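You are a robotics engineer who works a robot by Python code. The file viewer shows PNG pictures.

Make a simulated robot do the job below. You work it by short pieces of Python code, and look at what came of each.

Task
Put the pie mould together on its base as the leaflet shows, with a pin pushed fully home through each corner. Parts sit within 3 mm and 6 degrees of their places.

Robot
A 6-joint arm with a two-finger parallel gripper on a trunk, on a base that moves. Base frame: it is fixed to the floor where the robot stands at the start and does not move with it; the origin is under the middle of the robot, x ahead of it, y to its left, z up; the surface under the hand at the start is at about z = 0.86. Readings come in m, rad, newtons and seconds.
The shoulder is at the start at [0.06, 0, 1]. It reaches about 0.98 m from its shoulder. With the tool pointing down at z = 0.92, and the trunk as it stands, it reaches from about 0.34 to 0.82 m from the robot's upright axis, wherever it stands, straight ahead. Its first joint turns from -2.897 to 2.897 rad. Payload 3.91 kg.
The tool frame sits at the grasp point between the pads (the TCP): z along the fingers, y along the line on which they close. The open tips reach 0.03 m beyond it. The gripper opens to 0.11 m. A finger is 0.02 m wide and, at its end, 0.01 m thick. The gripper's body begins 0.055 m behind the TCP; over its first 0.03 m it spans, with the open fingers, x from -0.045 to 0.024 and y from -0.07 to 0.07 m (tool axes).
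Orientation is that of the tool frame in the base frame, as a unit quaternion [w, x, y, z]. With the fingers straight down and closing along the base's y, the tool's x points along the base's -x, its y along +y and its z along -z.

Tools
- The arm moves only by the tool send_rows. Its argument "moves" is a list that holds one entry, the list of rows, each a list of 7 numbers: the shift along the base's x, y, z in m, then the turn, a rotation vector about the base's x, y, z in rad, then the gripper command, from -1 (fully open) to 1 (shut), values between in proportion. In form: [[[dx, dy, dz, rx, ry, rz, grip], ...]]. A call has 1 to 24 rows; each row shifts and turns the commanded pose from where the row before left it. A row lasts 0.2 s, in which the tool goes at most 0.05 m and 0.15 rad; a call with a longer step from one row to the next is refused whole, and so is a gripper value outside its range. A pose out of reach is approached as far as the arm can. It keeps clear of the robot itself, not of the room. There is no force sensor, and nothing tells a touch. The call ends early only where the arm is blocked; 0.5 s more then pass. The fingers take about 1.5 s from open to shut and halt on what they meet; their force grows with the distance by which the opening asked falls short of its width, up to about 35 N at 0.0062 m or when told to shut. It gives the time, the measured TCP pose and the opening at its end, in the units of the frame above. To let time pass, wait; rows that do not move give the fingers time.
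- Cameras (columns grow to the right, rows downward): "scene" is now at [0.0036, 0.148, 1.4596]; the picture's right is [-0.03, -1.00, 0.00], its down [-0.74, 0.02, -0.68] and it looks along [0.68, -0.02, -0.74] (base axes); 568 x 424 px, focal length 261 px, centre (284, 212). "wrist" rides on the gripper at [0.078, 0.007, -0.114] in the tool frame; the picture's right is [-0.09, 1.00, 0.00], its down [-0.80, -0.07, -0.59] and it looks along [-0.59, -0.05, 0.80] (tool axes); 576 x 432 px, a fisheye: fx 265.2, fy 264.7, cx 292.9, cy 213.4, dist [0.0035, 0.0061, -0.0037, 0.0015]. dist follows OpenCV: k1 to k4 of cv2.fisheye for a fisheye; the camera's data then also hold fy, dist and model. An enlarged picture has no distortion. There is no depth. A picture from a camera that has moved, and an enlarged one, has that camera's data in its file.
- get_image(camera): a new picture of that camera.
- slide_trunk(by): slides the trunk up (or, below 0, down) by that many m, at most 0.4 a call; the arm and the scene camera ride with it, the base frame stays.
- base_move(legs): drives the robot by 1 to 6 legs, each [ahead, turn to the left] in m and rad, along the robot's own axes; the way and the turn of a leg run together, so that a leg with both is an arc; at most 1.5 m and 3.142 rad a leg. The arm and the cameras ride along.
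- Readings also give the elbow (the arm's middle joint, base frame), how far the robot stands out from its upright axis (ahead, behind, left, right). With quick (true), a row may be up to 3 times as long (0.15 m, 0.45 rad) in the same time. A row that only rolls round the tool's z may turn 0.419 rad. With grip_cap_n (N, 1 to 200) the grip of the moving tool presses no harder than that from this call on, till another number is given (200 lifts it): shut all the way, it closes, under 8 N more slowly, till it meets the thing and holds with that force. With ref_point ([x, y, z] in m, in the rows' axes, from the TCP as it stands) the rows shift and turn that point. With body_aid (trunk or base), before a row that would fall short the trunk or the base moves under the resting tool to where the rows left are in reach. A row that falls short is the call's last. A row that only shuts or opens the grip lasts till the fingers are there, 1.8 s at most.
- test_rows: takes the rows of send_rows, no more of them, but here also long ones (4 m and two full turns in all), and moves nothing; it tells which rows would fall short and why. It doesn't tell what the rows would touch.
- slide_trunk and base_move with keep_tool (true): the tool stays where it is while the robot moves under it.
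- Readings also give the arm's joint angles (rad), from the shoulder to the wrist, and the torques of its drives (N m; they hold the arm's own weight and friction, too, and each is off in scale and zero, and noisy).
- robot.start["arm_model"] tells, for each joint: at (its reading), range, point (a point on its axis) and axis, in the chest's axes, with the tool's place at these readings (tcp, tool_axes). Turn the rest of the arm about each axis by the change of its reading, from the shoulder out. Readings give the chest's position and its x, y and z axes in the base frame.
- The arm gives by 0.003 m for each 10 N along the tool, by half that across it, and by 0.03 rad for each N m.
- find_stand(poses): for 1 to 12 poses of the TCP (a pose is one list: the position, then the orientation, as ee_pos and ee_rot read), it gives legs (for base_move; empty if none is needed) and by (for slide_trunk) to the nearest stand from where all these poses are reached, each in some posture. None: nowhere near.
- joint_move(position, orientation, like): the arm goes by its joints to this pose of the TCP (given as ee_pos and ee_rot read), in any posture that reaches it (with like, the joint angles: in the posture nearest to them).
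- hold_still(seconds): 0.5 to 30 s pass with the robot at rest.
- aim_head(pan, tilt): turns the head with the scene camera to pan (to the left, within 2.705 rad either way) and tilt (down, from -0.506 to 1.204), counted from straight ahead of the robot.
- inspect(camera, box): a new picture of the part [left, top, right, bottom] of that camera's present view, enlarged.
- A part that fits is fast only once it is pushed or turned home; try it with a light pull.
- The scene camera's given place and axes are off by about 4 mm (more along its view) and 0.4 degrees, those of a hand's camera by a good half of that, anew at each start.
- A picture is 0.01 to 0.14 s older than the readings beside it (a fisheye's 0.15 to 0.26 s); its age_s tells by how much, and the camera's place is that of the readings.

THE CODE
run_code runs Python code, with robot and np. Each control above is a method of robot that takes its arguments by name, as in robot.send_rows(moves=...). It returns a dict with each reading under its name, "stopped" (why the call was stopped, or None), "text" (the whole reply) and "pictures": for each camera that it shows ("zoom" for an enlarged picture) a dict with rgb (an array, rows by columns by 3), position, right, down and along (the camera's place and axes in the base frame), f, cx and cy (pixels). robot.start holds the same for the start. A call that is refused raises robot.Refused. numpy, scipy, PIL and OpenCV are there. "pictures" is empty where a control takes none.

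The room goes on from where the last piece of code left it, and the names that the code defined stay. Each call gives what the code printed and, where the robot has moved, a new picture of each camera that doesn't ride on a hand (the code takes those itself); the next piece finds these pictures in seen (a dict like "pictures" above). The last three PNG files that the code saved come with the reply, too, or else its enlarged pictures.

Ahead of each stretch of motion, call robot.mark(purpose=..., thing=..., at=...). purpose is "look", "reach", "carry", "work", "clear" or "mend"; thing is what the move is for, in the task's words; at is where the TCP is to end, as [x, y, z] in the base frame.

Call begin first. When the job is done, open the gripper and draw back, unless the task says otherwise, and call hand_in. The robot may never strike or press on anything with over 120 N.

Request:
begin()

```text
The code runs in /workdir/runs/start0.
time: 0.0
ee_pos: [0.4288, 0.0028, 1.1626]
ee_rot: [0.0, 0.0, 1.0, 0.0]
finger_gap: 0.11
joint angles: [-0.005, -0.096, 0.0, 1.861, 0.0, 1.377, 0.005]
joint torques: [-0.29, -8.41, -0.24, -8.76, 0.1, 0.06, -0.03]
elbow: [0.057, 0.0013, 1.4024]
trunk travel left (down, up): [-0.425, 0.185]
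robot x, y, heading: [0.0004, 0.001, -0.0]
stands out: [0.474, 0.26, 0.263, 0.263]
chest position: [-0.0009, -0.0004, 0.9987]
chest axes: [[1.0, 0.0, 0.0], [0.0, 1.0, 0.0], [0.0, 0.0, 1.0]]
head pan, tilt: [-0.026, 0.829]
at 0 s; pictures: scene
```

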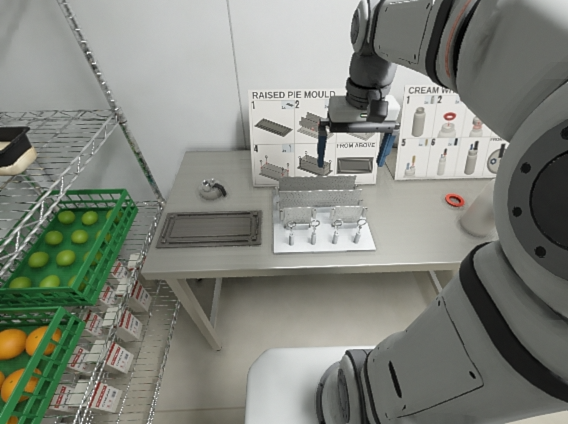

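```python
from PIL import Image
import json
print({k:(v if k not in('pictures',) else None) for k,v in robot.start.items()})
def save(p,name):
    Image.fromarray(np.asarray(p['rgb']).astype(np.uint8)).save(name)
z=robot.inspect(camera='scene',box=[245,85,385,190]); save(z['pictures']['zoom'],'a.png'); print(z['pictures']['zoom']['rgb'].shape)
z=robot.inspect(camera='scene',box=[262,165,387,260]); save(z['pictures']['zoom'],'b.png')
z=robot.inspect(camera='scene',box=[148,170,273,260]); save(z['pictures']['zoom'],'c.png')
```

```text
{'stopped': None, 'text': 'time: 0.0\nee_pos: [0.4288, 0.0028, 1.1626]\nee_rot: [0.0, 0.0, 1.0, 0.0]\nfinger_gap: 0.11\njoint angles: [-0.005, -0.096, 0.0, 1.861, 0.0, 1.377, 0.005]\njoint torques: [-0.29, -8.41, -0.24, -8.76, 0.1, 0.06, -0.03]\nelbow: [0.057, 0.0013, 1.4024]\ntrunk travel left (down, up): [-0.425, 0.185]\nrobot x, y, heading: [0.0004, 0.001, -0.0]\nstands out: [0.474, 0.26, 0.263, 0.263]\nchest position: [-0.0009, -0.0004, 0.9987]\nchest axes: [[1.0, 0.0, 0.0], [0.0, 1.0, 0.0], [0.0, 0.0, 1.0]]\nhead pan, tilt: [-0.026, 0.829]', 'time': 0.0, 'ee_pos': [0.4288, 0.0028, 1.1626], 'ee_rot': [0.0, 0.0, 1.0, 0.0], 'finger_gap': 0.11, 'joint angles': [-0.005, -0.096, 0.0, 1.861, 0.0, 1.377, 0.005], 'joint torques': [-0.29, -8.41, -0.24, -8.76, 0.1, 0.06, -0.03], 'elbow': [0.057, 0.0013, 1.4024], 'trunk travel left (down, up)': [-0.425, 0.185], 'robot x, y, heading': [0.0004, 0.001, -0.0], 'stands out': [0.474, 0.26, 0.263, 0.263], 'chest position': [-0.0009, -0.0004, 0.9987], 'chest axes': [[1.0, 0.0, 0.0], [0.0, 1.0, 0.0], [0.0, 0.0, 1.0]], 'head pan, tilt': [-0.026, 0.829], 'pictures': None, 'arm_model': {'at': [-0.00471, -0.09669, 0.0, 1.86035, 0.0, 1.37794, 0.00471], 'range': [[-2.86234, 2.86234], [-1.46608, 2.05949], [0.0, 0.0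], [0.03491, 2.56563], [-2.86234, 2.86234], [-2.00713, 2.00713], [-3.00197, 3.00197]], 'point': [[0.06, 0.0, -0.1598], [0.06, 0.0, 0.0002], [0.0484, -0.0001, 0.1196], [0.0589, 0.0, 0.4019], [0.1824, 0.0005, 0.4163], [0.4293, 0.0017, 0.3681], [0.4293, 0.0017, 0.2981]], 'axis': [[0.0, 0.0, -1.0], [-0.0047, 1.0, 0.0], [0.0, 0.0, 0.0], [-0.0047, 1.0, 0.0], [0.9815, 0.0046, -0.1916], [-0.0047, 1.0, -0.0001], [0.0001, -0.0001, -1.0]], 'slides': [False, False, False, False, False, False, False], 'tcp': [0.4293, 0.0017, 0.1631], 'tool_axes': [[-1.0, 0.0, -0.0001], [0.0, 1.0, -0.0001], [0.0001, -0.0001, -1.0]]}}
(424, 568, 3)
at 0 s; pictures: a.png, b.png, c.png
```

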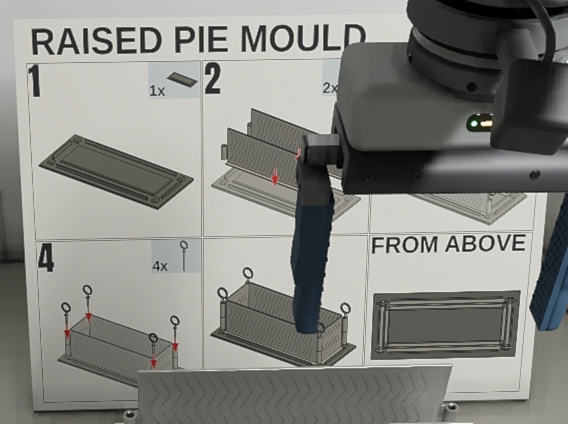

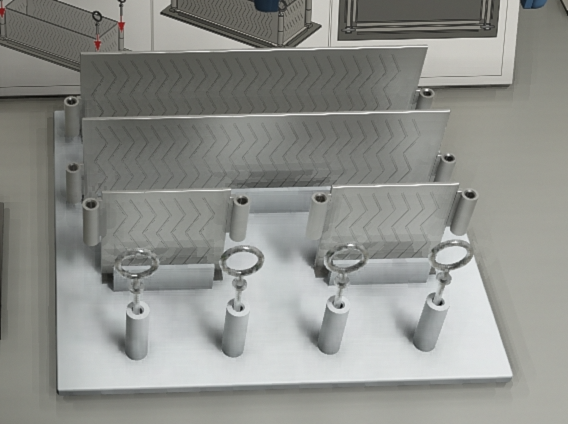

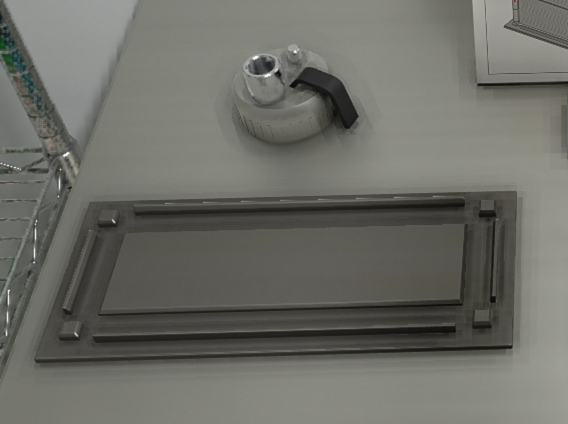

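```python
z=robot.inspect(camera='scene',box=[290,98,345,140]); save(z['pictures']['zoom'],'a.png')
z=robot.inspect(camera='scene',box=[250,142,335,190]); save(z['pictures']['zoom'],'b.png')
w=robot.get_image(camera='wrist'); save(w['pictures']['wrist'],'c.png')
print({k:v for k,v in w['pictures']['wrist'].items() if k!='rgb'})
print({k:v for k,v in z['pictures']['zoom'].items() if k!='rgb'})
print({k:v for k,v in robot.start['pictures']['scene'].items() if k!='rgb'})
```

```text
{'position': array([0.3516, 0.0088, 1.2777]), 'right': array([ 0.0869,  0.9962, -0.0011]), 'down': array([ 0.8013, -0.0693,  0.5943]), 'along': array([ 0.5919, -0.0526, -0.8043]), 'f': 265.2, 'cx': 292.9, 'cy': 213.4, 'fy': 264.7, 'dist': array([ 0.0035,  0.0061, -0.0037,  0.0015]), 'model': 'fisheye', 'age_s': 0.229}
{'position': array([0.0036, 0.148 , 1.4596]), 'right': array([-0.0264, -0.9997,  0.    ]), 'down': array([-0.7365,  0.0195, -0.6761]), 'along': array([ 0.6759, -0.0179, -0.7368]), 'f': 1743.9, 'cx': 227.2, 'cy': 519.4, 'age_s': 0.018}
{'position': array([0.0036, 0.148 , 1.4596]), 'right': array([-0.0264, -0.9997,  0.    ]), 'down': array([-0.7365,  0.0195, -0.6761]), 'along': array([ 0.6759, -0.0179, -0.7368]), 'f': 261.0, 'cx': 284.0, 'cy': 212.0, 'age_s': 0.018}
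at 0 s; pictures: a.png, b.png, c.png
```

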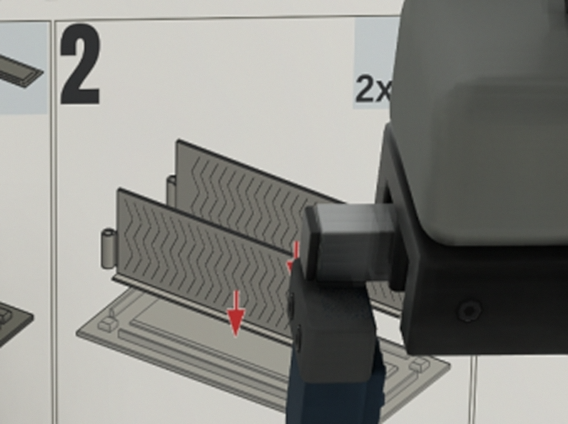

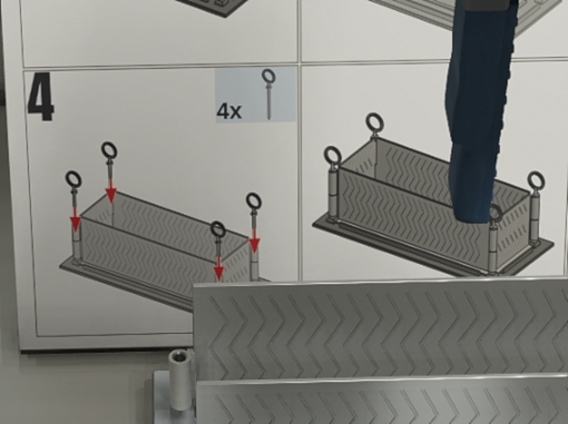

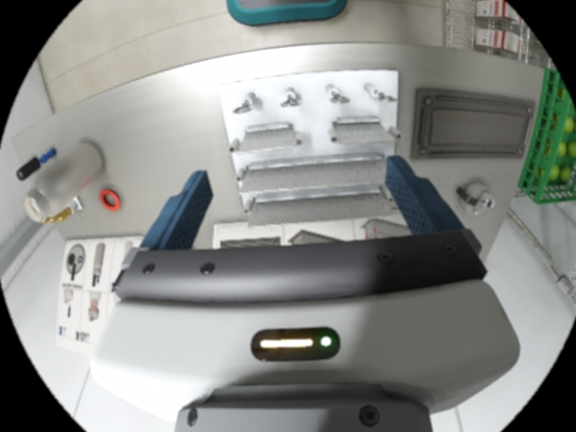

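```python
import pickle,os
P={}
def zoom(cam,box,name,show=True):
    z=robot.inspect(camera=cam,box=box)['pictures']['zoom']; P[name]=z
    if show: save(z,name+'.png')
    return z
zoom('scene',[268,170,328,215],'r1')
zoom('scene',[318,170,378,215],'r2')
zoom('scene',[270,205,330,250],'r3')
```

```text
at 0 s; pictures: r1.png, r2.png, r3.png
```

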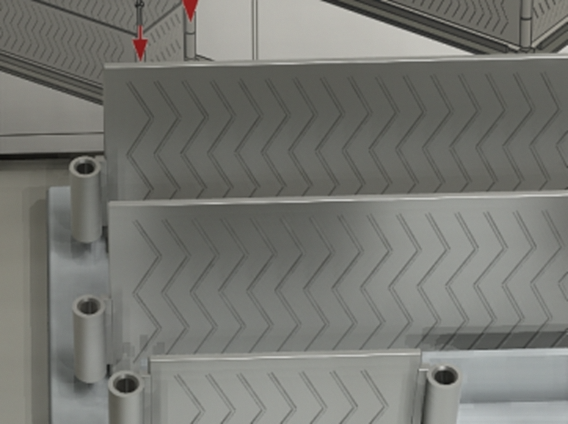

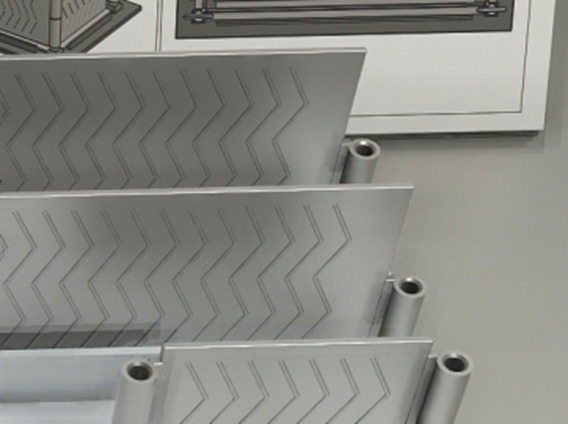

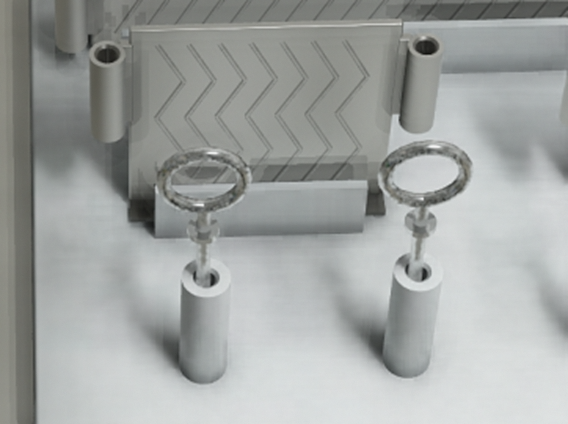

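```python
z=zoom('wrist',[215,60,425,230],'w1')
print({k:v for k,v in z.items() if k!='rgb'})
z=zoom('wrist',[400,65,545,175],'w2')
z=zoom('wrist',[210,205,420,260],'w3')
```

```text
{'position': array([0.3516, 0.0088, 1.2777]), 'right': array([ 0.0869,  0.9962, -0.0011]), 'down': array([ 0.8013, -0.0693,  0.5943]), 'along': array([ 0.5919, -0.0526, -0.8043]), 'f': 597.5, 'cx': 204.6, 'cy': 483.2, 'age_s': 0.229}
at 0 s; pictures: w1.png, w2.png, w3.png
```

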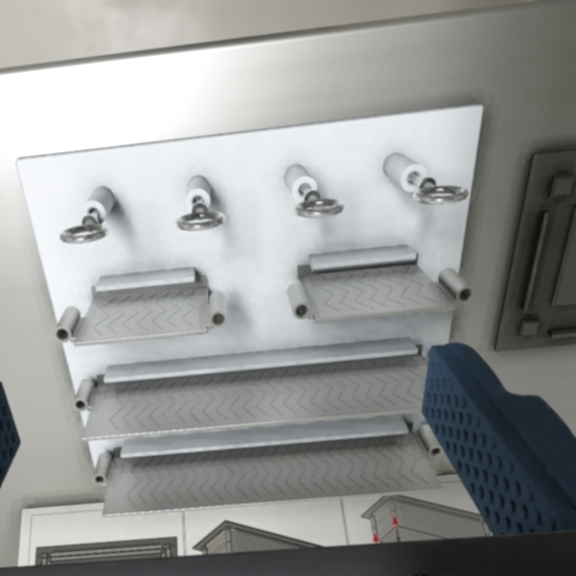

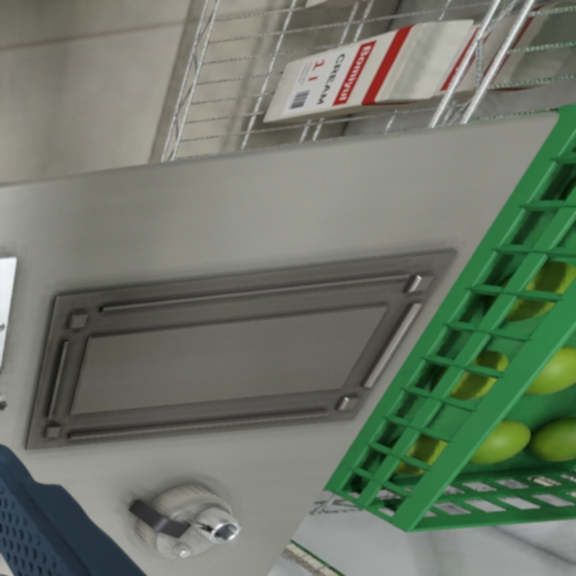

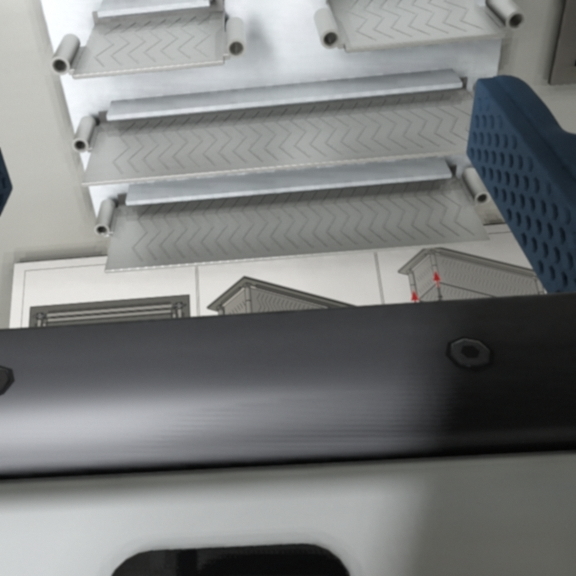

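```python
zoom('scene',[333,148,380,183],'l6')
zoom('scene',[294,145,340,180],'l5')
zoom('scene',[250,100,297,138],'l1')
```

```text
at 0 s; pictures: l6.png, l5.png, l1.png
```

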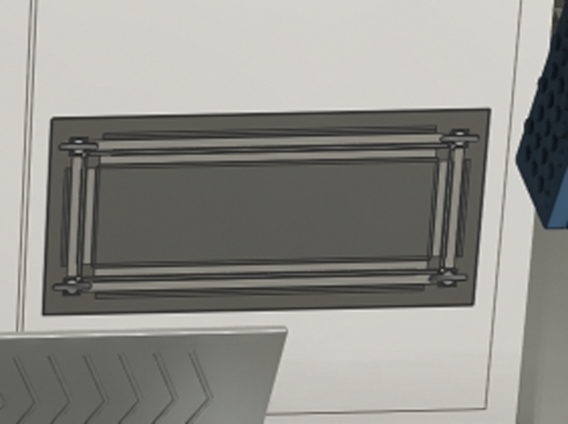

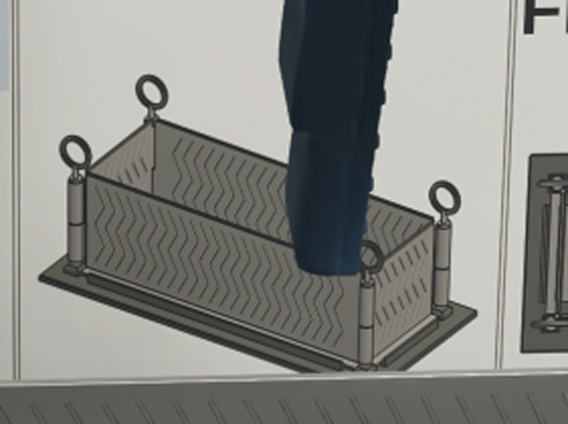

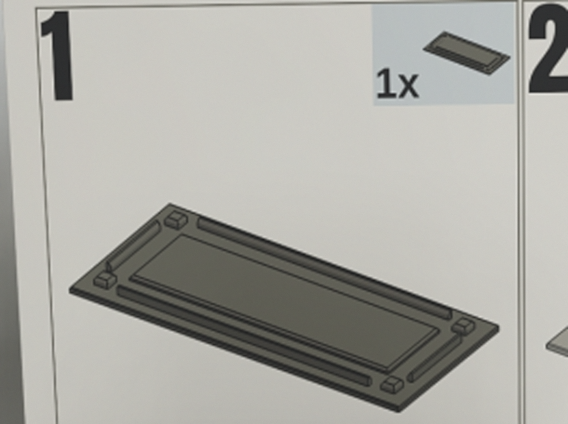

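```python
zoom('scene',[152,205,212,253],'b1')
zoom('scene',[208,205,268,253],'b2')
zoom('scene',[322,205,382,255],'r4')
```

```text
at 0 s; pictures: b1.png, b2.png, r4.png
```

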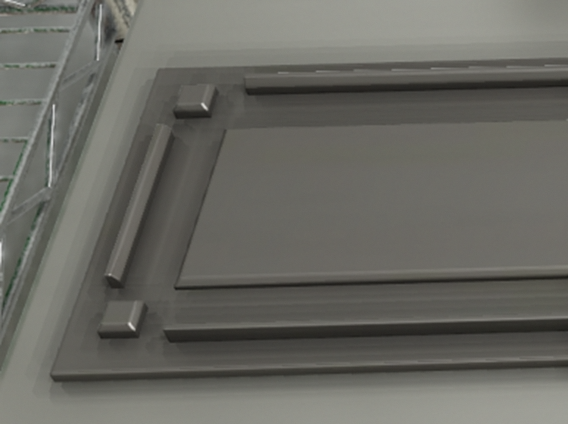

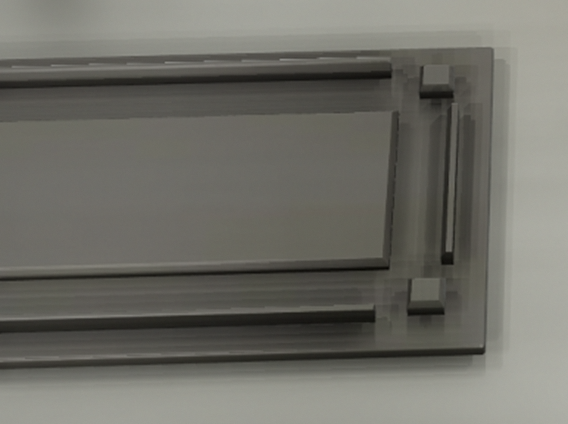

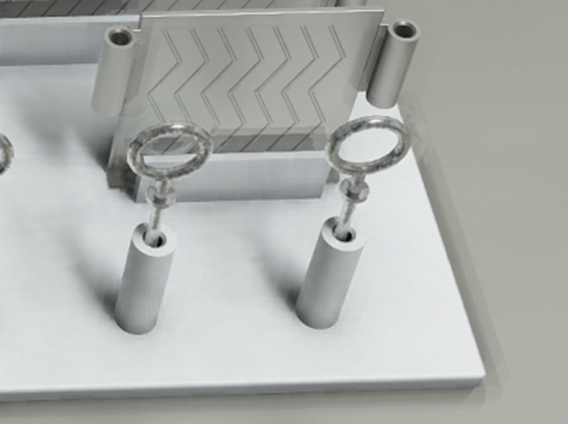

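```python
import cv2
from scipy.spatial.transform import Rotation as Rot
from scipy.optimize import least_squares
np.set_printoptions(precision=4,suppress=True,linewidth=150)
def camR(p): return np.array([p['right'],p['down'],p['along']],float).T
def ray(p,u,v):
    if p.get('model')=='fisheye':
        K=np.array([[p['f'],0,p['cx']],[0,p['fy'],p['cy']],[0,0,1]])
        n=cv2.fisheye.undistortPoints(np.array([[[u,v]]],float),K,np.array(p['dist'],float))[0,0]
        d=np.array([n[0],n[1],1])
    else: d=np.array([(u-p['cx'])/p['f'],(v-p['cy'])/p['f'],1])
    d=camR(p)@d
    return np.array(p['position'],float),d/np.linalg.norm(d)
def proj(p,X):
    X=np.atleast_2d(X); c=(X-np.array(p['position']))@camR(p)
    if p.get('model')=='fisheye':
        r=np.hypot(c[:,0],c[:,1]); th=np.arctan2(r,c[:,2]); k=p['dist']
        td=th*(1+k[0]*th**2+k[1]*th**4+k[2]*th**6+k[3]*th**8)
        return np.c_[p['f']*td*c[:,0]/r+p['cx'],p['fy']*td*c[:,1]/r+p['cy']]
    return np.c_[p['f']*c[:,0]/c[:,2]+p['cx'],p['f']*c[:,1]/c[:,2]+p['cy']]
def onz(p,u,v,z):
    o,d=ray(p,u,v); return o+d*(z-o[2])/d[2]
def tri(*obs):
    A=np.zeros((3,3));b=np.zeros(3);rs=[]
    for p,u,v in obs:
        o,d=ray(p,u,v); M=np.eye(3)-np.outer(d,d);A+=M;b+=M@o;rs.append((o,M))
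    X=np.linalg.solve(A,b)
    return X,[round(float(np.linalg.norm(M@(X-o)))*1000,1) for o,M in rs]
L={'longFar_L':[('r1',86,166),('w1',438,451)],
'longFar_R':[('r2',365,149),('w1',100,479)],
'longNear_R':[('r2',409,286),('w1',80,404)],
'shA_L':[('r1',125,382),('w1',464,293)],
'shA_R':[('r1',443,376),('w1',301,311)],
'shB_L':[('r2',138,371),('w1',219,319)],
'shB_R':[('r2',454,363),('w1',62,333)],
'longNear_topR':[('r2',413,186),('w1',82,438)],
'longFar_topR':[('r2',366,49),('w1',103,514)],
'shB_topR':[('r2',432,341),('w1',73,343)],
'shB_topL':[('r2',163,346),('w1',206,331)],
'shA_topR':[('r1',421,352),('w1',315,321)],
'shA_topL':[('r1',150,358),('w1',456,306)],
'ring1':[('r3',203,178),('w1',441,193)],
'ring2':[('r3',426,173),('w1',319,206)],
'ring3':[('r4',170,150),('w1',200,220)],
'ring4':[('r4',368,145),('w1',83,233)],
'rack_nearR':[('r4',484,376),('w1',18,158)],
'base_nearR':[('b2',485,347),('w2',55,296)],
'base_farR':[('b2',492,48),('w2',26,448)],
'base_nearL':[('b1',51,375),('w2',456,250)],
'base_farL':[('b1',158,69),('w2',351,419)],
'blk_nearR':[('b2',428,289),('w2',78,321)],
'blk_farR':[('b2',436,75),('w2',53,431)],
'blk_nearL':[('b1',122,313),('w2',418,283)],
'blk_farL':[('b1',196,95),('w2',347,404)],
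}
for k,v in L.items():
    print(k,*tri(*[(P[n],u,w) for n,u,w in v]))
```

```text
longFar_L [0.6    0.1538 0.9208] [0.1, 0.1]
longFar_R [ 0.6062 -0.093   0.9169] [0.8, 0.8]
longNear_R [ 0.5435 -0.0944  0.9153] [0.1, 0.1]
shA_L [0.476  0.1424 0.9495] [1.0, 1.0]
shA_R [0.4787 0.0524 0.9475] [0.2, 0.2]
shB_L [0.4787 0.0054 0.9485] [0.2, 0.2]
shB_R [ 0.4792 -0.0854  0.9486] [0.0, 0.0]
longNear_topR [ 0.5465 -0.0872  0.9552] [0.4, 0.4]
longFar_topR [ 0.6052 -0.0843  0.9602] [0.6, 0.6]
shB_topR [ 0.4841 -0.0793  0.9527] [0.0, 0.0]
shB_topL [ 0.4833 -0.0021  0.9535] [0.2, 0.2]
shA_topR [0.4824 0.0591 0.9539] [0.1, 0.1]
shA_topL [0.4799 0.1359 0.956 ] [0.1, 0.1]
ring1 [0.4207 0.1181 0.9602] [0.4, 0.4]
ring2 [0.4214 0.0591 0.9598] [0.2, 0.2]
ring3 [ 0.4228 -0.0001  0.959 ] [0.0, 0.0]
ring4 [ 0.4242 -0.0598  0.9578] [0.2, 0.2]
rack_nearR [ 0.3975 -0.1082  0.8748] [0.5, 0.5]
base_nearR [0.4232 0.2    0.8723] [0.8, 0.8]
base_farR [0.5471 0.2016 0.8751] [0.9, 0.9]
base_nearL [0.4185 0.4837 0.8735] [1.5, 1.5]
base_farL [0.546  0.4862 0.8725] [1.7, 1.7]
blk_nearR [0.4409 0.2182 0.8795] [0.5, 0.5]
blk_farR [0.5302 0.2197 0.8803] [0.9, 0.9]
blk_nearL [0.4376 0.4657 0.8783] [1.9, 1.9]
blk_farL [0.5284 0.4669 0.8788] [1.3, 1.3]
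at 0 s; pictures: none, as the robot has not moved
```

```python
def big(cam,box,name,s=1):
    z=zoom(cam,box,name,False); im=Image.fromarray(np.asarray(z['rgb']).astype(np.uint8))
    im=im.resize((int(im.width*s),int(im.height*s)),Image.LANCZOS); im.save(name+'.png'); return z
big('wrist',[222,115,312,205],'w4',1.6)
big('wrist',[322,100,412,190],'w5',1.6)
big('scene',[345,172,380,218],'r5',1.8)
```

```text
at 0 s; pictures: w4.png, w5.png, r5.png
```

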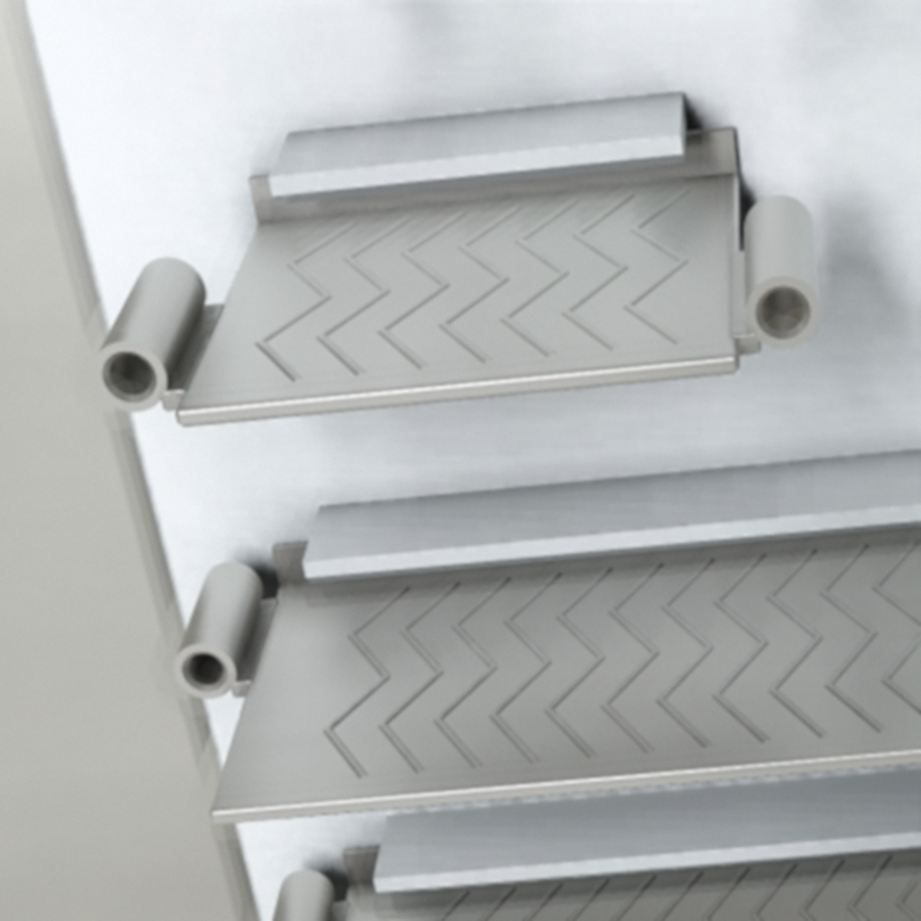

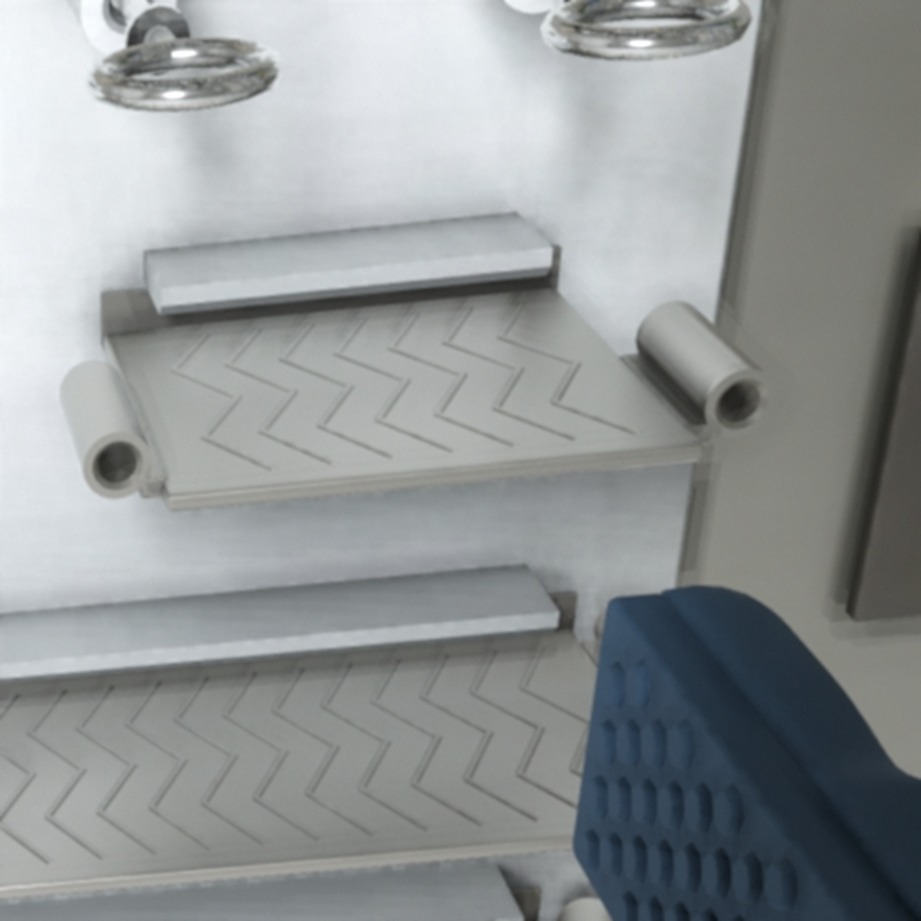

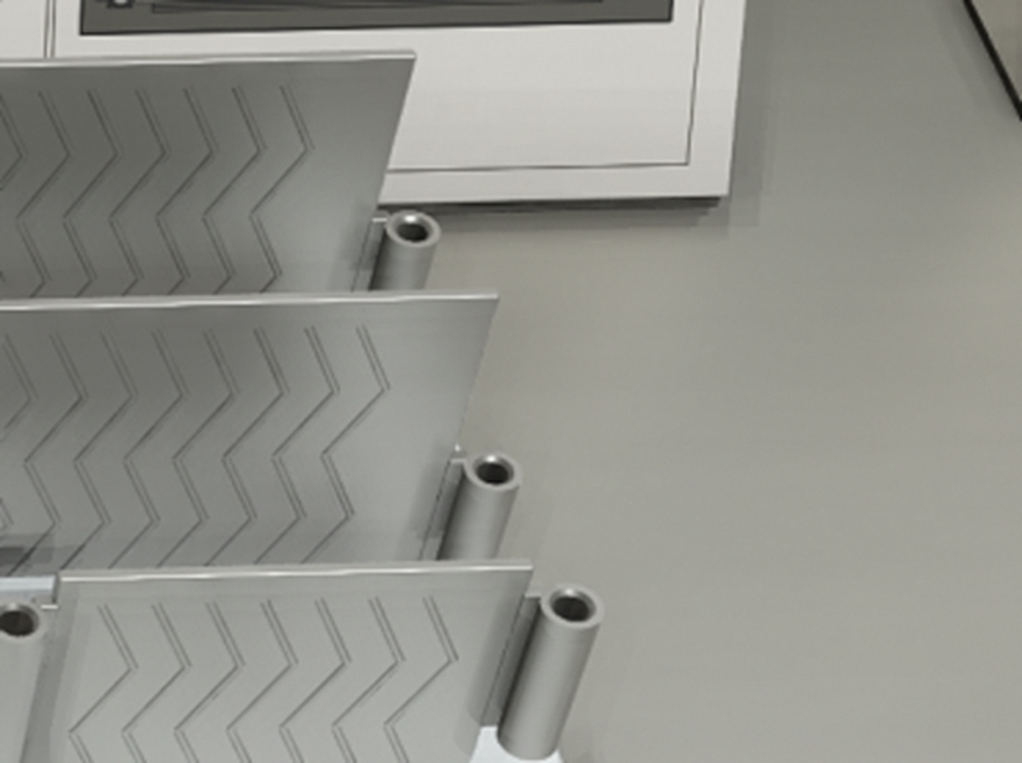

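```python
P['s0']=robot.start['pictures']['scene']; P['w0']=w['pictures']['wrist']
print('leaflet BR',*tri((P['r5'],727/1.8,196/1.8),(P['w3'],14,262)))
X,_=tri((P['r5'],727/1.8,196/1.8),(P['w3'],14,262))
print('leaf BL',onz(P['s0'],252,186,X[2]))
o,d=ray(P['s0'],248.5,90)
for z in [1.0,1.05,1.1,1.12]: print(o+d*(z-o[2])/d[2])
print('crate corner',*tri((P['s0'],125,189),(P['w2'],408,530)))
print('crate corner2',*tri((P['s0'],137,208),(P['w2'],327,487)))
print('table nearL',*tri((P['s0'],140,273),(P['w2'],560,113)))
print('cap',*tri((P['s0'],205.5,183),(P['w2'],228,531)))
s=1.6
for k,a,b in [('shB_R sleeve',('r5',570/1.8,606/1.8),('w4',130/s,374/s)),('shB topR',('r5',530/1.8,566/1.8),('w4',180/s,417/s)),
 ('lnR sleeve',('r5',493/1.8,471/1.8),('w4',204/s,668/s)),('ln topR',('r5',497/1.8,295/1.8),('w4',214/s,816/s)),
 ('shB_L sleeve',('r2',138,371),('w4',783/s,312/s)),('shB topL',('r5',58/1.8,577/1.8),('w4',736/s,364/s)),
 ('shA_R sleeve',('r1',443,376),('w5',116/s,463/s)),('shA_L sleeve',('r1',125,382),('w5',738/s,399/s)),
 ('shA foot R',('r3',385,212),('w5',101/s,293/s)),('shA foot L',('r3',128,219),('w5',558/s,247/s)),
 ('shA rail top R front',('r3',366,187),('w5',160/s,297/s)),('shA rail bot R',('r3',363,232),('w5',145/s,252/s)),
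 ]:
    print(k,*tri((P[a[0]],a[1],a[2]),(P[b[0]],b[1],b[2])))
big('scene',[272,203,312,233],'r6',1.8)
big('scene',[238,207,266,249],'b3',1.8)
big('wrist',[408,82,462,162],'w6',1.6)
```

```text
leaflet BR [ 0.6603 -0.1775  0.8755] [0.6, 0.6]
leaf BL [0.6602 0.2376 0.8755]
[1.1218 0.267  1.    ]
[1.0002 0.2541 1.05  ]
[0.8785 0.2411 1.1   ]
[0.8299 0.2359 1.12  ]
crate corner [0.7263 0.711  0.8105] [1.9, 1.9]
crate corner2 [0.7253 0.7083 0.7077] [3.9, 3.9]
table nearL [0.3459 0.5035 0.8663] [1.5, 1.5]
cap [0.6186 0.3733 0.9275] [0.5, 0.5]
shB_R sleeve [ 0.4799 -0.0856  0.9479] [0.1, 0.1]
shB topR [ 0.4848 -0.0791  0.9523] [0.3, 0.3]
lnR sleeve [ 0.5432 -0.0944  0.9155] [0.3, 0.3]
ln topR [ 0.5486 -0.0878  0.9532] [0.5, 0.5]
shB_L sleeve [0.4788 0.0051 0.9482] [0.0, 0.0]
shB topL [ 0.4834 -0.0019  0.9535] [0.2, 0.2]
shA_R sleeve [0.4779 0.0525 0.9482] [0.3, 0.3]
shA_L sleeve [0.4759 0.1426 0.9498] [0.8, 0.8]
shA foot R [0.4742 0.0587 0.8785] [0.2, 0.2]
shA foot L [0.4737 0.1366 0.8779] [0.6, 0.6]
shA rail top R front [0.4705 0.0662 0.8953] [0.0, 0.0]
shA rail bot R [0.4684 0.0661 0.8767] [0.1, 0.1]
at 0 s; pictures: r6.png, b3.png, w6.png
```

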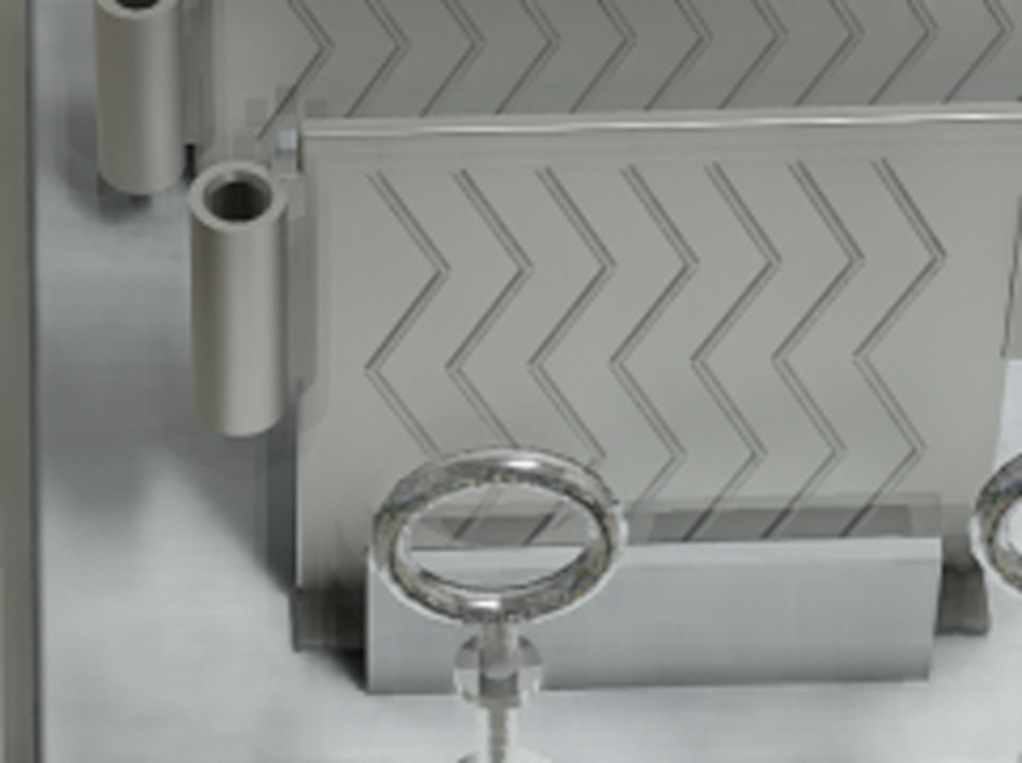

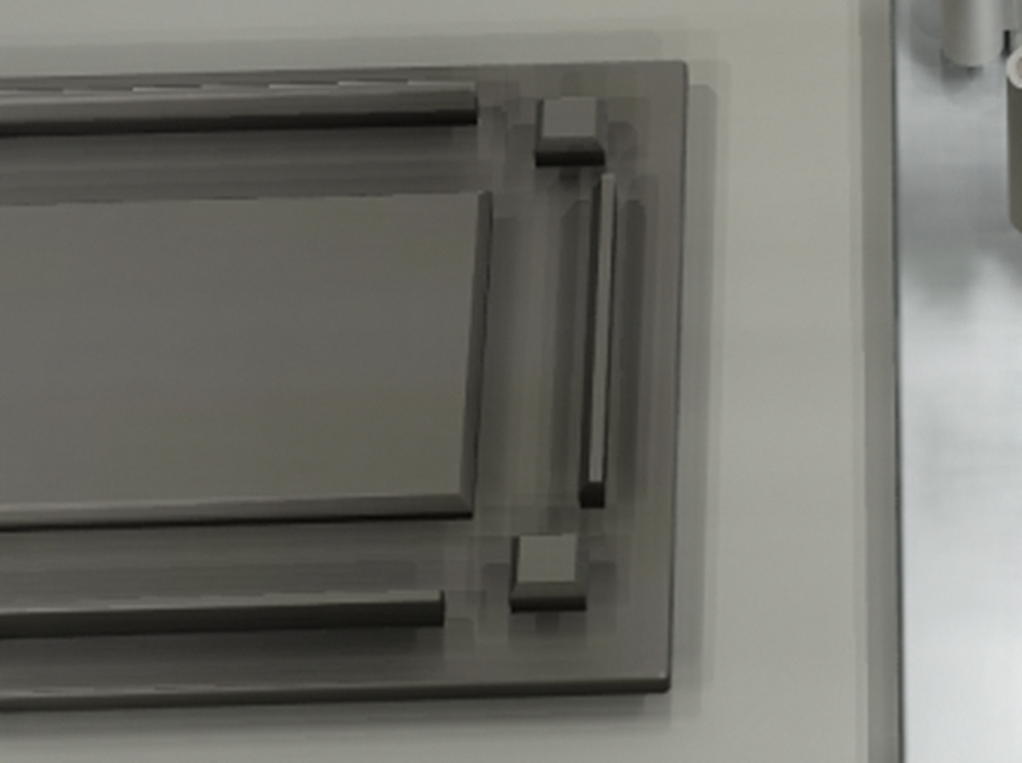

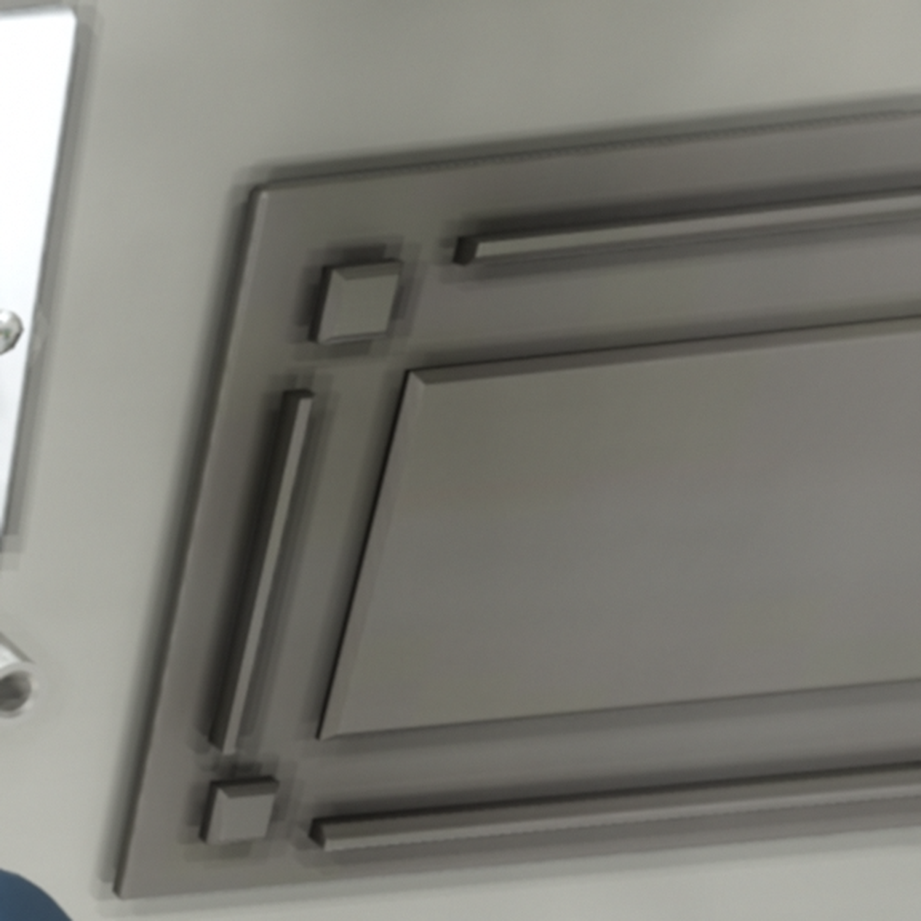

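```python
from scipy.interpolate import splprep,splev
R0=Rot.from_quat([0,1,0,0])
def Ryaw(y): return Rot.from_rotvec([0,0,y])*R0
def q2R(q): return Rot.from_quat([q[1],q[2],q[3],q[0]])
def g_of(gap): return float(np.clip(1-gap/0.055,-1,1))
S={'p':np.array([0.4290,0.0023,1.1628]),'yaw':0.0,'tilt':np.zeros(2),'g':-1.0,'r':robot.start}
LOG=[]
def state(r):
    R=q2R(r['ee_rot']); M=R.as_matrix()
    yaw=np.arctan2(-M[1,0],-M[0,0])
    print('t',r['time'],'pos',np.array(r['ee_pos']),'cmd',S['p'],'yaw %.4f cmd %.4f'%(yaw,S['yaw']),'zaxis',M[:,2],'gap',r['finger_gap'],'stopped',r['stopped'])
    print(' q',r['joint angles'],'tq',r['joint torques'],'chest',r['chest position'])
def Rcmd(yaw,tilt): return Rot.from_rotvec([tilt[0],tilt[1],0])*Ryaw(yaw)
def send(poses,**kw):
    # poses: list of (p,yaw,tilt,g)
    rows=[];p=S['p'];R=Rcmd(S['yaw'],S['tilt'])
    for (q,y,t,g) in poses:
        Rn=Rcmd(y,t); rows.append([*map(float,np.array(q)-p),*map(float,(Rn*R.inv()).as_rotvec()),float(g)]); p=np.array(q);R=Rn
    for i in range(0,len(rows),24):
        r=robot.send_rows(moves=[rows[i:i+24]],**kw)
        q,y,t,g=poses[min(i+24,len(rows))-1]
        S.update(p=np.array(q,float),yaw=y,tilt=np.array(t,float),g=g,r=r); LOG.append((S['p'].copy(),y,{k:v for k,v in r.items() if k!='pictures'}))
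        if r['stopped']: print('STOPPED',r['text']); break
    state(r); return r
def path(wps,v=0.04,w=0.14,g=None,gspan=(0,1),rad=0.03,tilt=None,ease=2):
    # wps: list of (x,y,z,yaw); corners rounded; returns poses
    pts=np.array([[*S['p'],S['yaw']]]+[list(a) for a in wps],float)
    sc=np.array([1/v,1/v,1/v,1/w]); dense=[pts[0]]
    for i in range(1,len(pts)-1):
        a,b,c=pts[i-1],pts[i],pts[i+1]
        la=np.linalg.norm((b-a)[:3]);lc=np.linalg.norm((c-b)[:3])
        A=b+(a-b)*min(0.5,rad/max(la,1e-6));C=b+(c-b)*min(0.5,rad/max(lc,1e-6))
        dense+=list(np.linspace(dense[-1],A,50)[1:])
        for t in np.linspace(0,1,30)[1:]: dense.append((1-t)**2*A+2*t*(1-t)*b+t*t*C)
    dense+=list(np.linspace(dense[-1],pts[-1],50)[1:]); D=np.array(dense)
    d=np.diff(D,axis=0)*sc; ds=np.maximum(np.linalg.norm(d[:,:3],axis=1),abs(d[:,3])); s=np.r_[0,np.cumsum(ds)]
    n=1
    while True:
        k=np.arange(n); prof=np.minimum(1,np.minimum((k+1)/(ease+0.0),(n-k)/(ease+0.5)))
        if prof.sum()>=s[-1] or n>200: break
        n+=1
    ss=np.cumsum(prof)/prof.sum()*s[-1]
    out=[];g0=S['g'];g1=g0 if g is None else g;t0=S['tilt'];t1=t0 if tilt is None else np.array(tilt)
    for j,x in enumerate(ss):
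        q=np.array([np.interp(x,s,D[:,i]) for i in range(4)]); f=(j+1)/n
        out.append((q[:3],float(q[3]),t0+(t1-t0)*f,g0+(g1-g0)*float(np.clip((f-gspan[0])/(gspan[1]-gspan[0]),0,1))))
    return out
def hold(g,n=1): return [(S['p'].copy(),S['yaw'],S['tilt'].copy(),g)]*n
print(onz(P['r1'],89,305,0.917))
robot.mark(purpose='reach',thing='long wall of the pie mould',at=[0.5465,0.029,0.950])
ps=path([(0.5465,0.029,1.06,-np.pi/2+0.05),(0.5465,0.029,1.015,-np.pi/2+0.012)],g=g_of(0.036))
print(len(ps))
r=send(ps)
print(r['pictures'].keys())
w=robot.get_image(camera='wrist'); P['w1_0']=w['pictures']['wrist']; save(P['w1_0'],'c.png')
```

```text
[0.54   0.1534 0.917 ]
13
t 3.1 pos [0.547  0.0263 1.0161] cmd [0.5465 0.029  1.015 ] yaw -1.5595 cmd -1.5588 zaxis [-0.0029  0.0056 -1.    ] gap 0.0361 stopped None
 q [-0.054, 0.286, 0.0, 1.806, 0.005, 1.052, 1.609] tq [-0.08, -15.8, -0.51, -7.7, 0.09, 0.04, -0.02] chest [-0.0008, -0.0004, 0.9988]
dict_keys([])
at 3 s; pictures: scene, c.png
```

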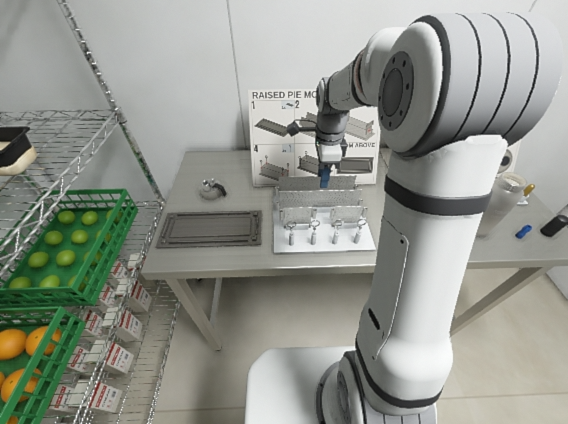

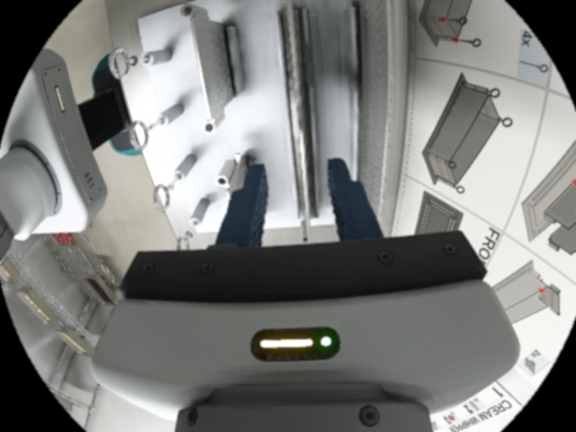

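```python
print(w['text'])
big('scene',[335,98,382,142],'l3',1.6)
big('wrist',[180,0,380,200],'x1',1.7)
big('wrist',[190,120,380,260],'x2',1.7)
```

```text
taken
at 3 s; pictures: l3.png, x1.png, x2.png
```

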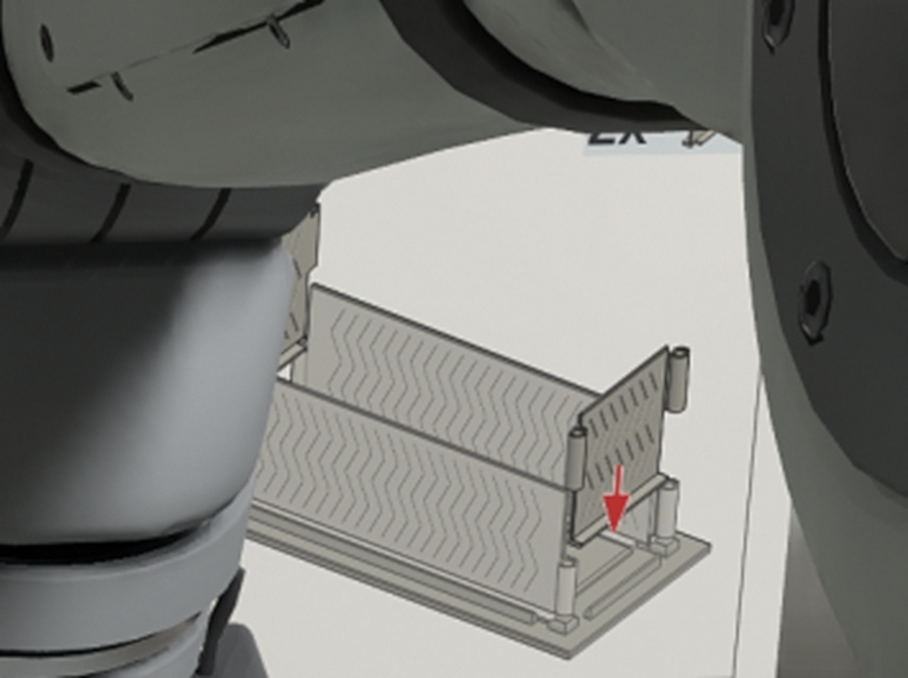

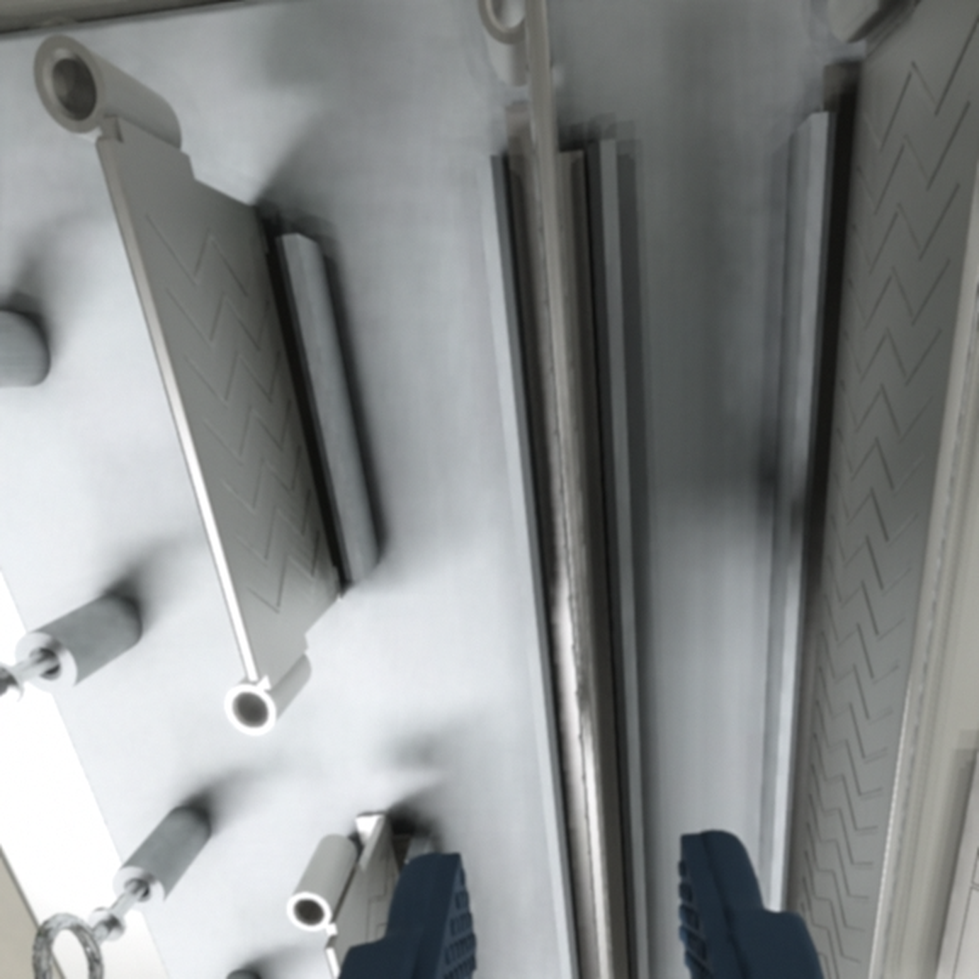

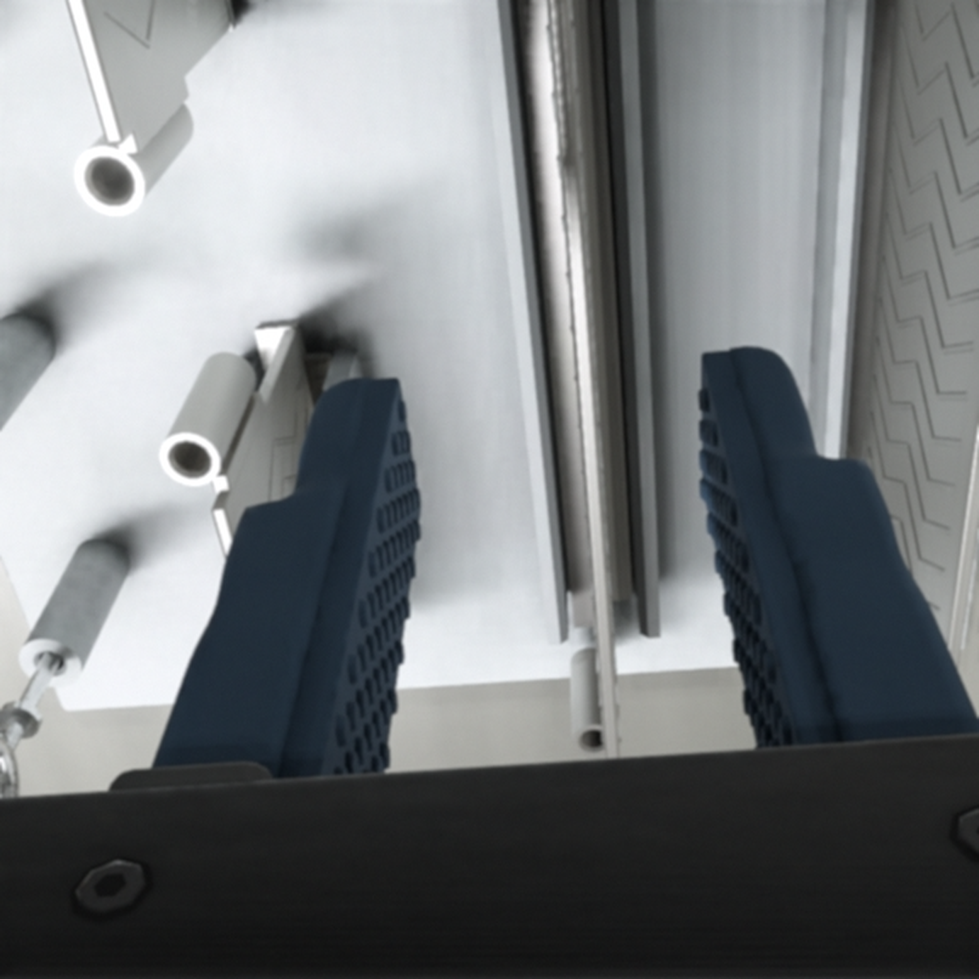

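```python
AM=robot.start['arm_model']
def fk(q,chest=(0,0,1.0)):
    R=np.eye(3);t=np.zeros(3)
    for i in range(7):
        a=np.array(AM['axis'][i]);p=np.array(AM['point'][i])
        if np.linalg.norm(a)<.5: continue
        Ri=Rot.from_rotvec(a/np.linalg.norm(a)*(q[i]-AM['at'][i])).as_matrix()
        t=t+R@(p-Ri@p);R=R@Ri
    return R@np.array(AM['tcp'])+t+np.array(chest),R@np.array(AM['tool_axes']).T
for r_,p_ in [(robot.start,P['w0']),(r,P['w1_0'])]:
    pf,Rf=fk(r_['joint angles']); Rr=q2R(r_['ee_rot']).as_matrix()
    print('fk',pf,Rf[:,2],'read',r_['ee_pos'],r_['ee_rot'])
    print(' cam in tool(read)',Rr.T@(p_['position']-np.array(r_['ee_pos'])),(Rr.T@camR(p_)).T.ravel())
    print(' cam in tool(fk)',Rf.T@(p_['position']-pf),(Rf.T@camR(p_)).T.ravel())
print(P['l3']['position'],P['l3']['along'],P['x1']['position'],P['w1_0']['position'])
print(r['text'])
```

```text
fk [0.4294 0.0018 1.1626] [-0.0003 -0.0001 -1.    ] read [0.4288, 0.0028, 1.1626] [0.0, 0.0, 1.0, 0.0]
 cam in tool(read) [ 0.0772  0.006  -0.1151] [-0.0869  0.9962  0.0011 -0.8013 -0.0693 -0.5943 -0.5919 -0.0526  0.8043]
 cam in tool(fk) [ 0.0779  0.007  -0.1151] [-0.0869  0.9962  0.001  -0.8011 -0.0694 -0.5945 -0.5921 -0.0525  0.8041]
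fk [0.5475 0.0272 1.0168] [-0.0025  0.0041 -1.    ] read [0.547, 0.0263, 1.0161] [-0.003, 0.703, 0.711, 0.001]
 cam in tool(read) [ 0.0781  0.0082 -0.1143] [-0.0882  0.9961  0.0015 -0.7999 -0.07   -0.596  -0.5936 -0.0537  0.803 ]
 cam in tool(fk) [ 0.077   0.0079 -0.1137] [-0.0902  0.9959  0.002  -0.8007 -0.0714 -0.5948 -0.5922 -0.0552  0.8039]
[0.0038 0.148  1.4596] [ 0.6758 -0.0179 -0.7368] [0.5546 0.1038 1.1308] [0.5546 0.1038 1.1308]
time: 3.1
ee_pos: [0.547, 0.0263, 1.0161]
ee_rot: [-0.003, 0.703, 0.711, 0.001]
finger_gap: 0.0361
joint angles: [-0.054, 0.286, 0.0, 1.806, 0.005, 1.052, 1.609]
joint torques: [-0.08, -15.8, -0.51, -7.7, 0.09, 0.04, -0.02]
elbow: [0.2101, 0.0069, 1.3744]
joints allow a turn about the tool's z of: [1.396, -4.538]
trunk travel left (down, up): [-0.425, 0.185]
robot x, y, heading: [0.0004, 0.001, -0.0]
stands out: [0.604, 0.26, 0.263, 0.263]
chest position: [-0.0008, -0.0004, 0.9988]
chest axes: [[1.0, 0.0, -0.0002], [0.0, 1.0, 0.0], [0.0002, 0.0, 1.0]]
head pan, tilt: [-0.026, 0.829]
at 3 s; pictures: none, as the robot has not moved
```

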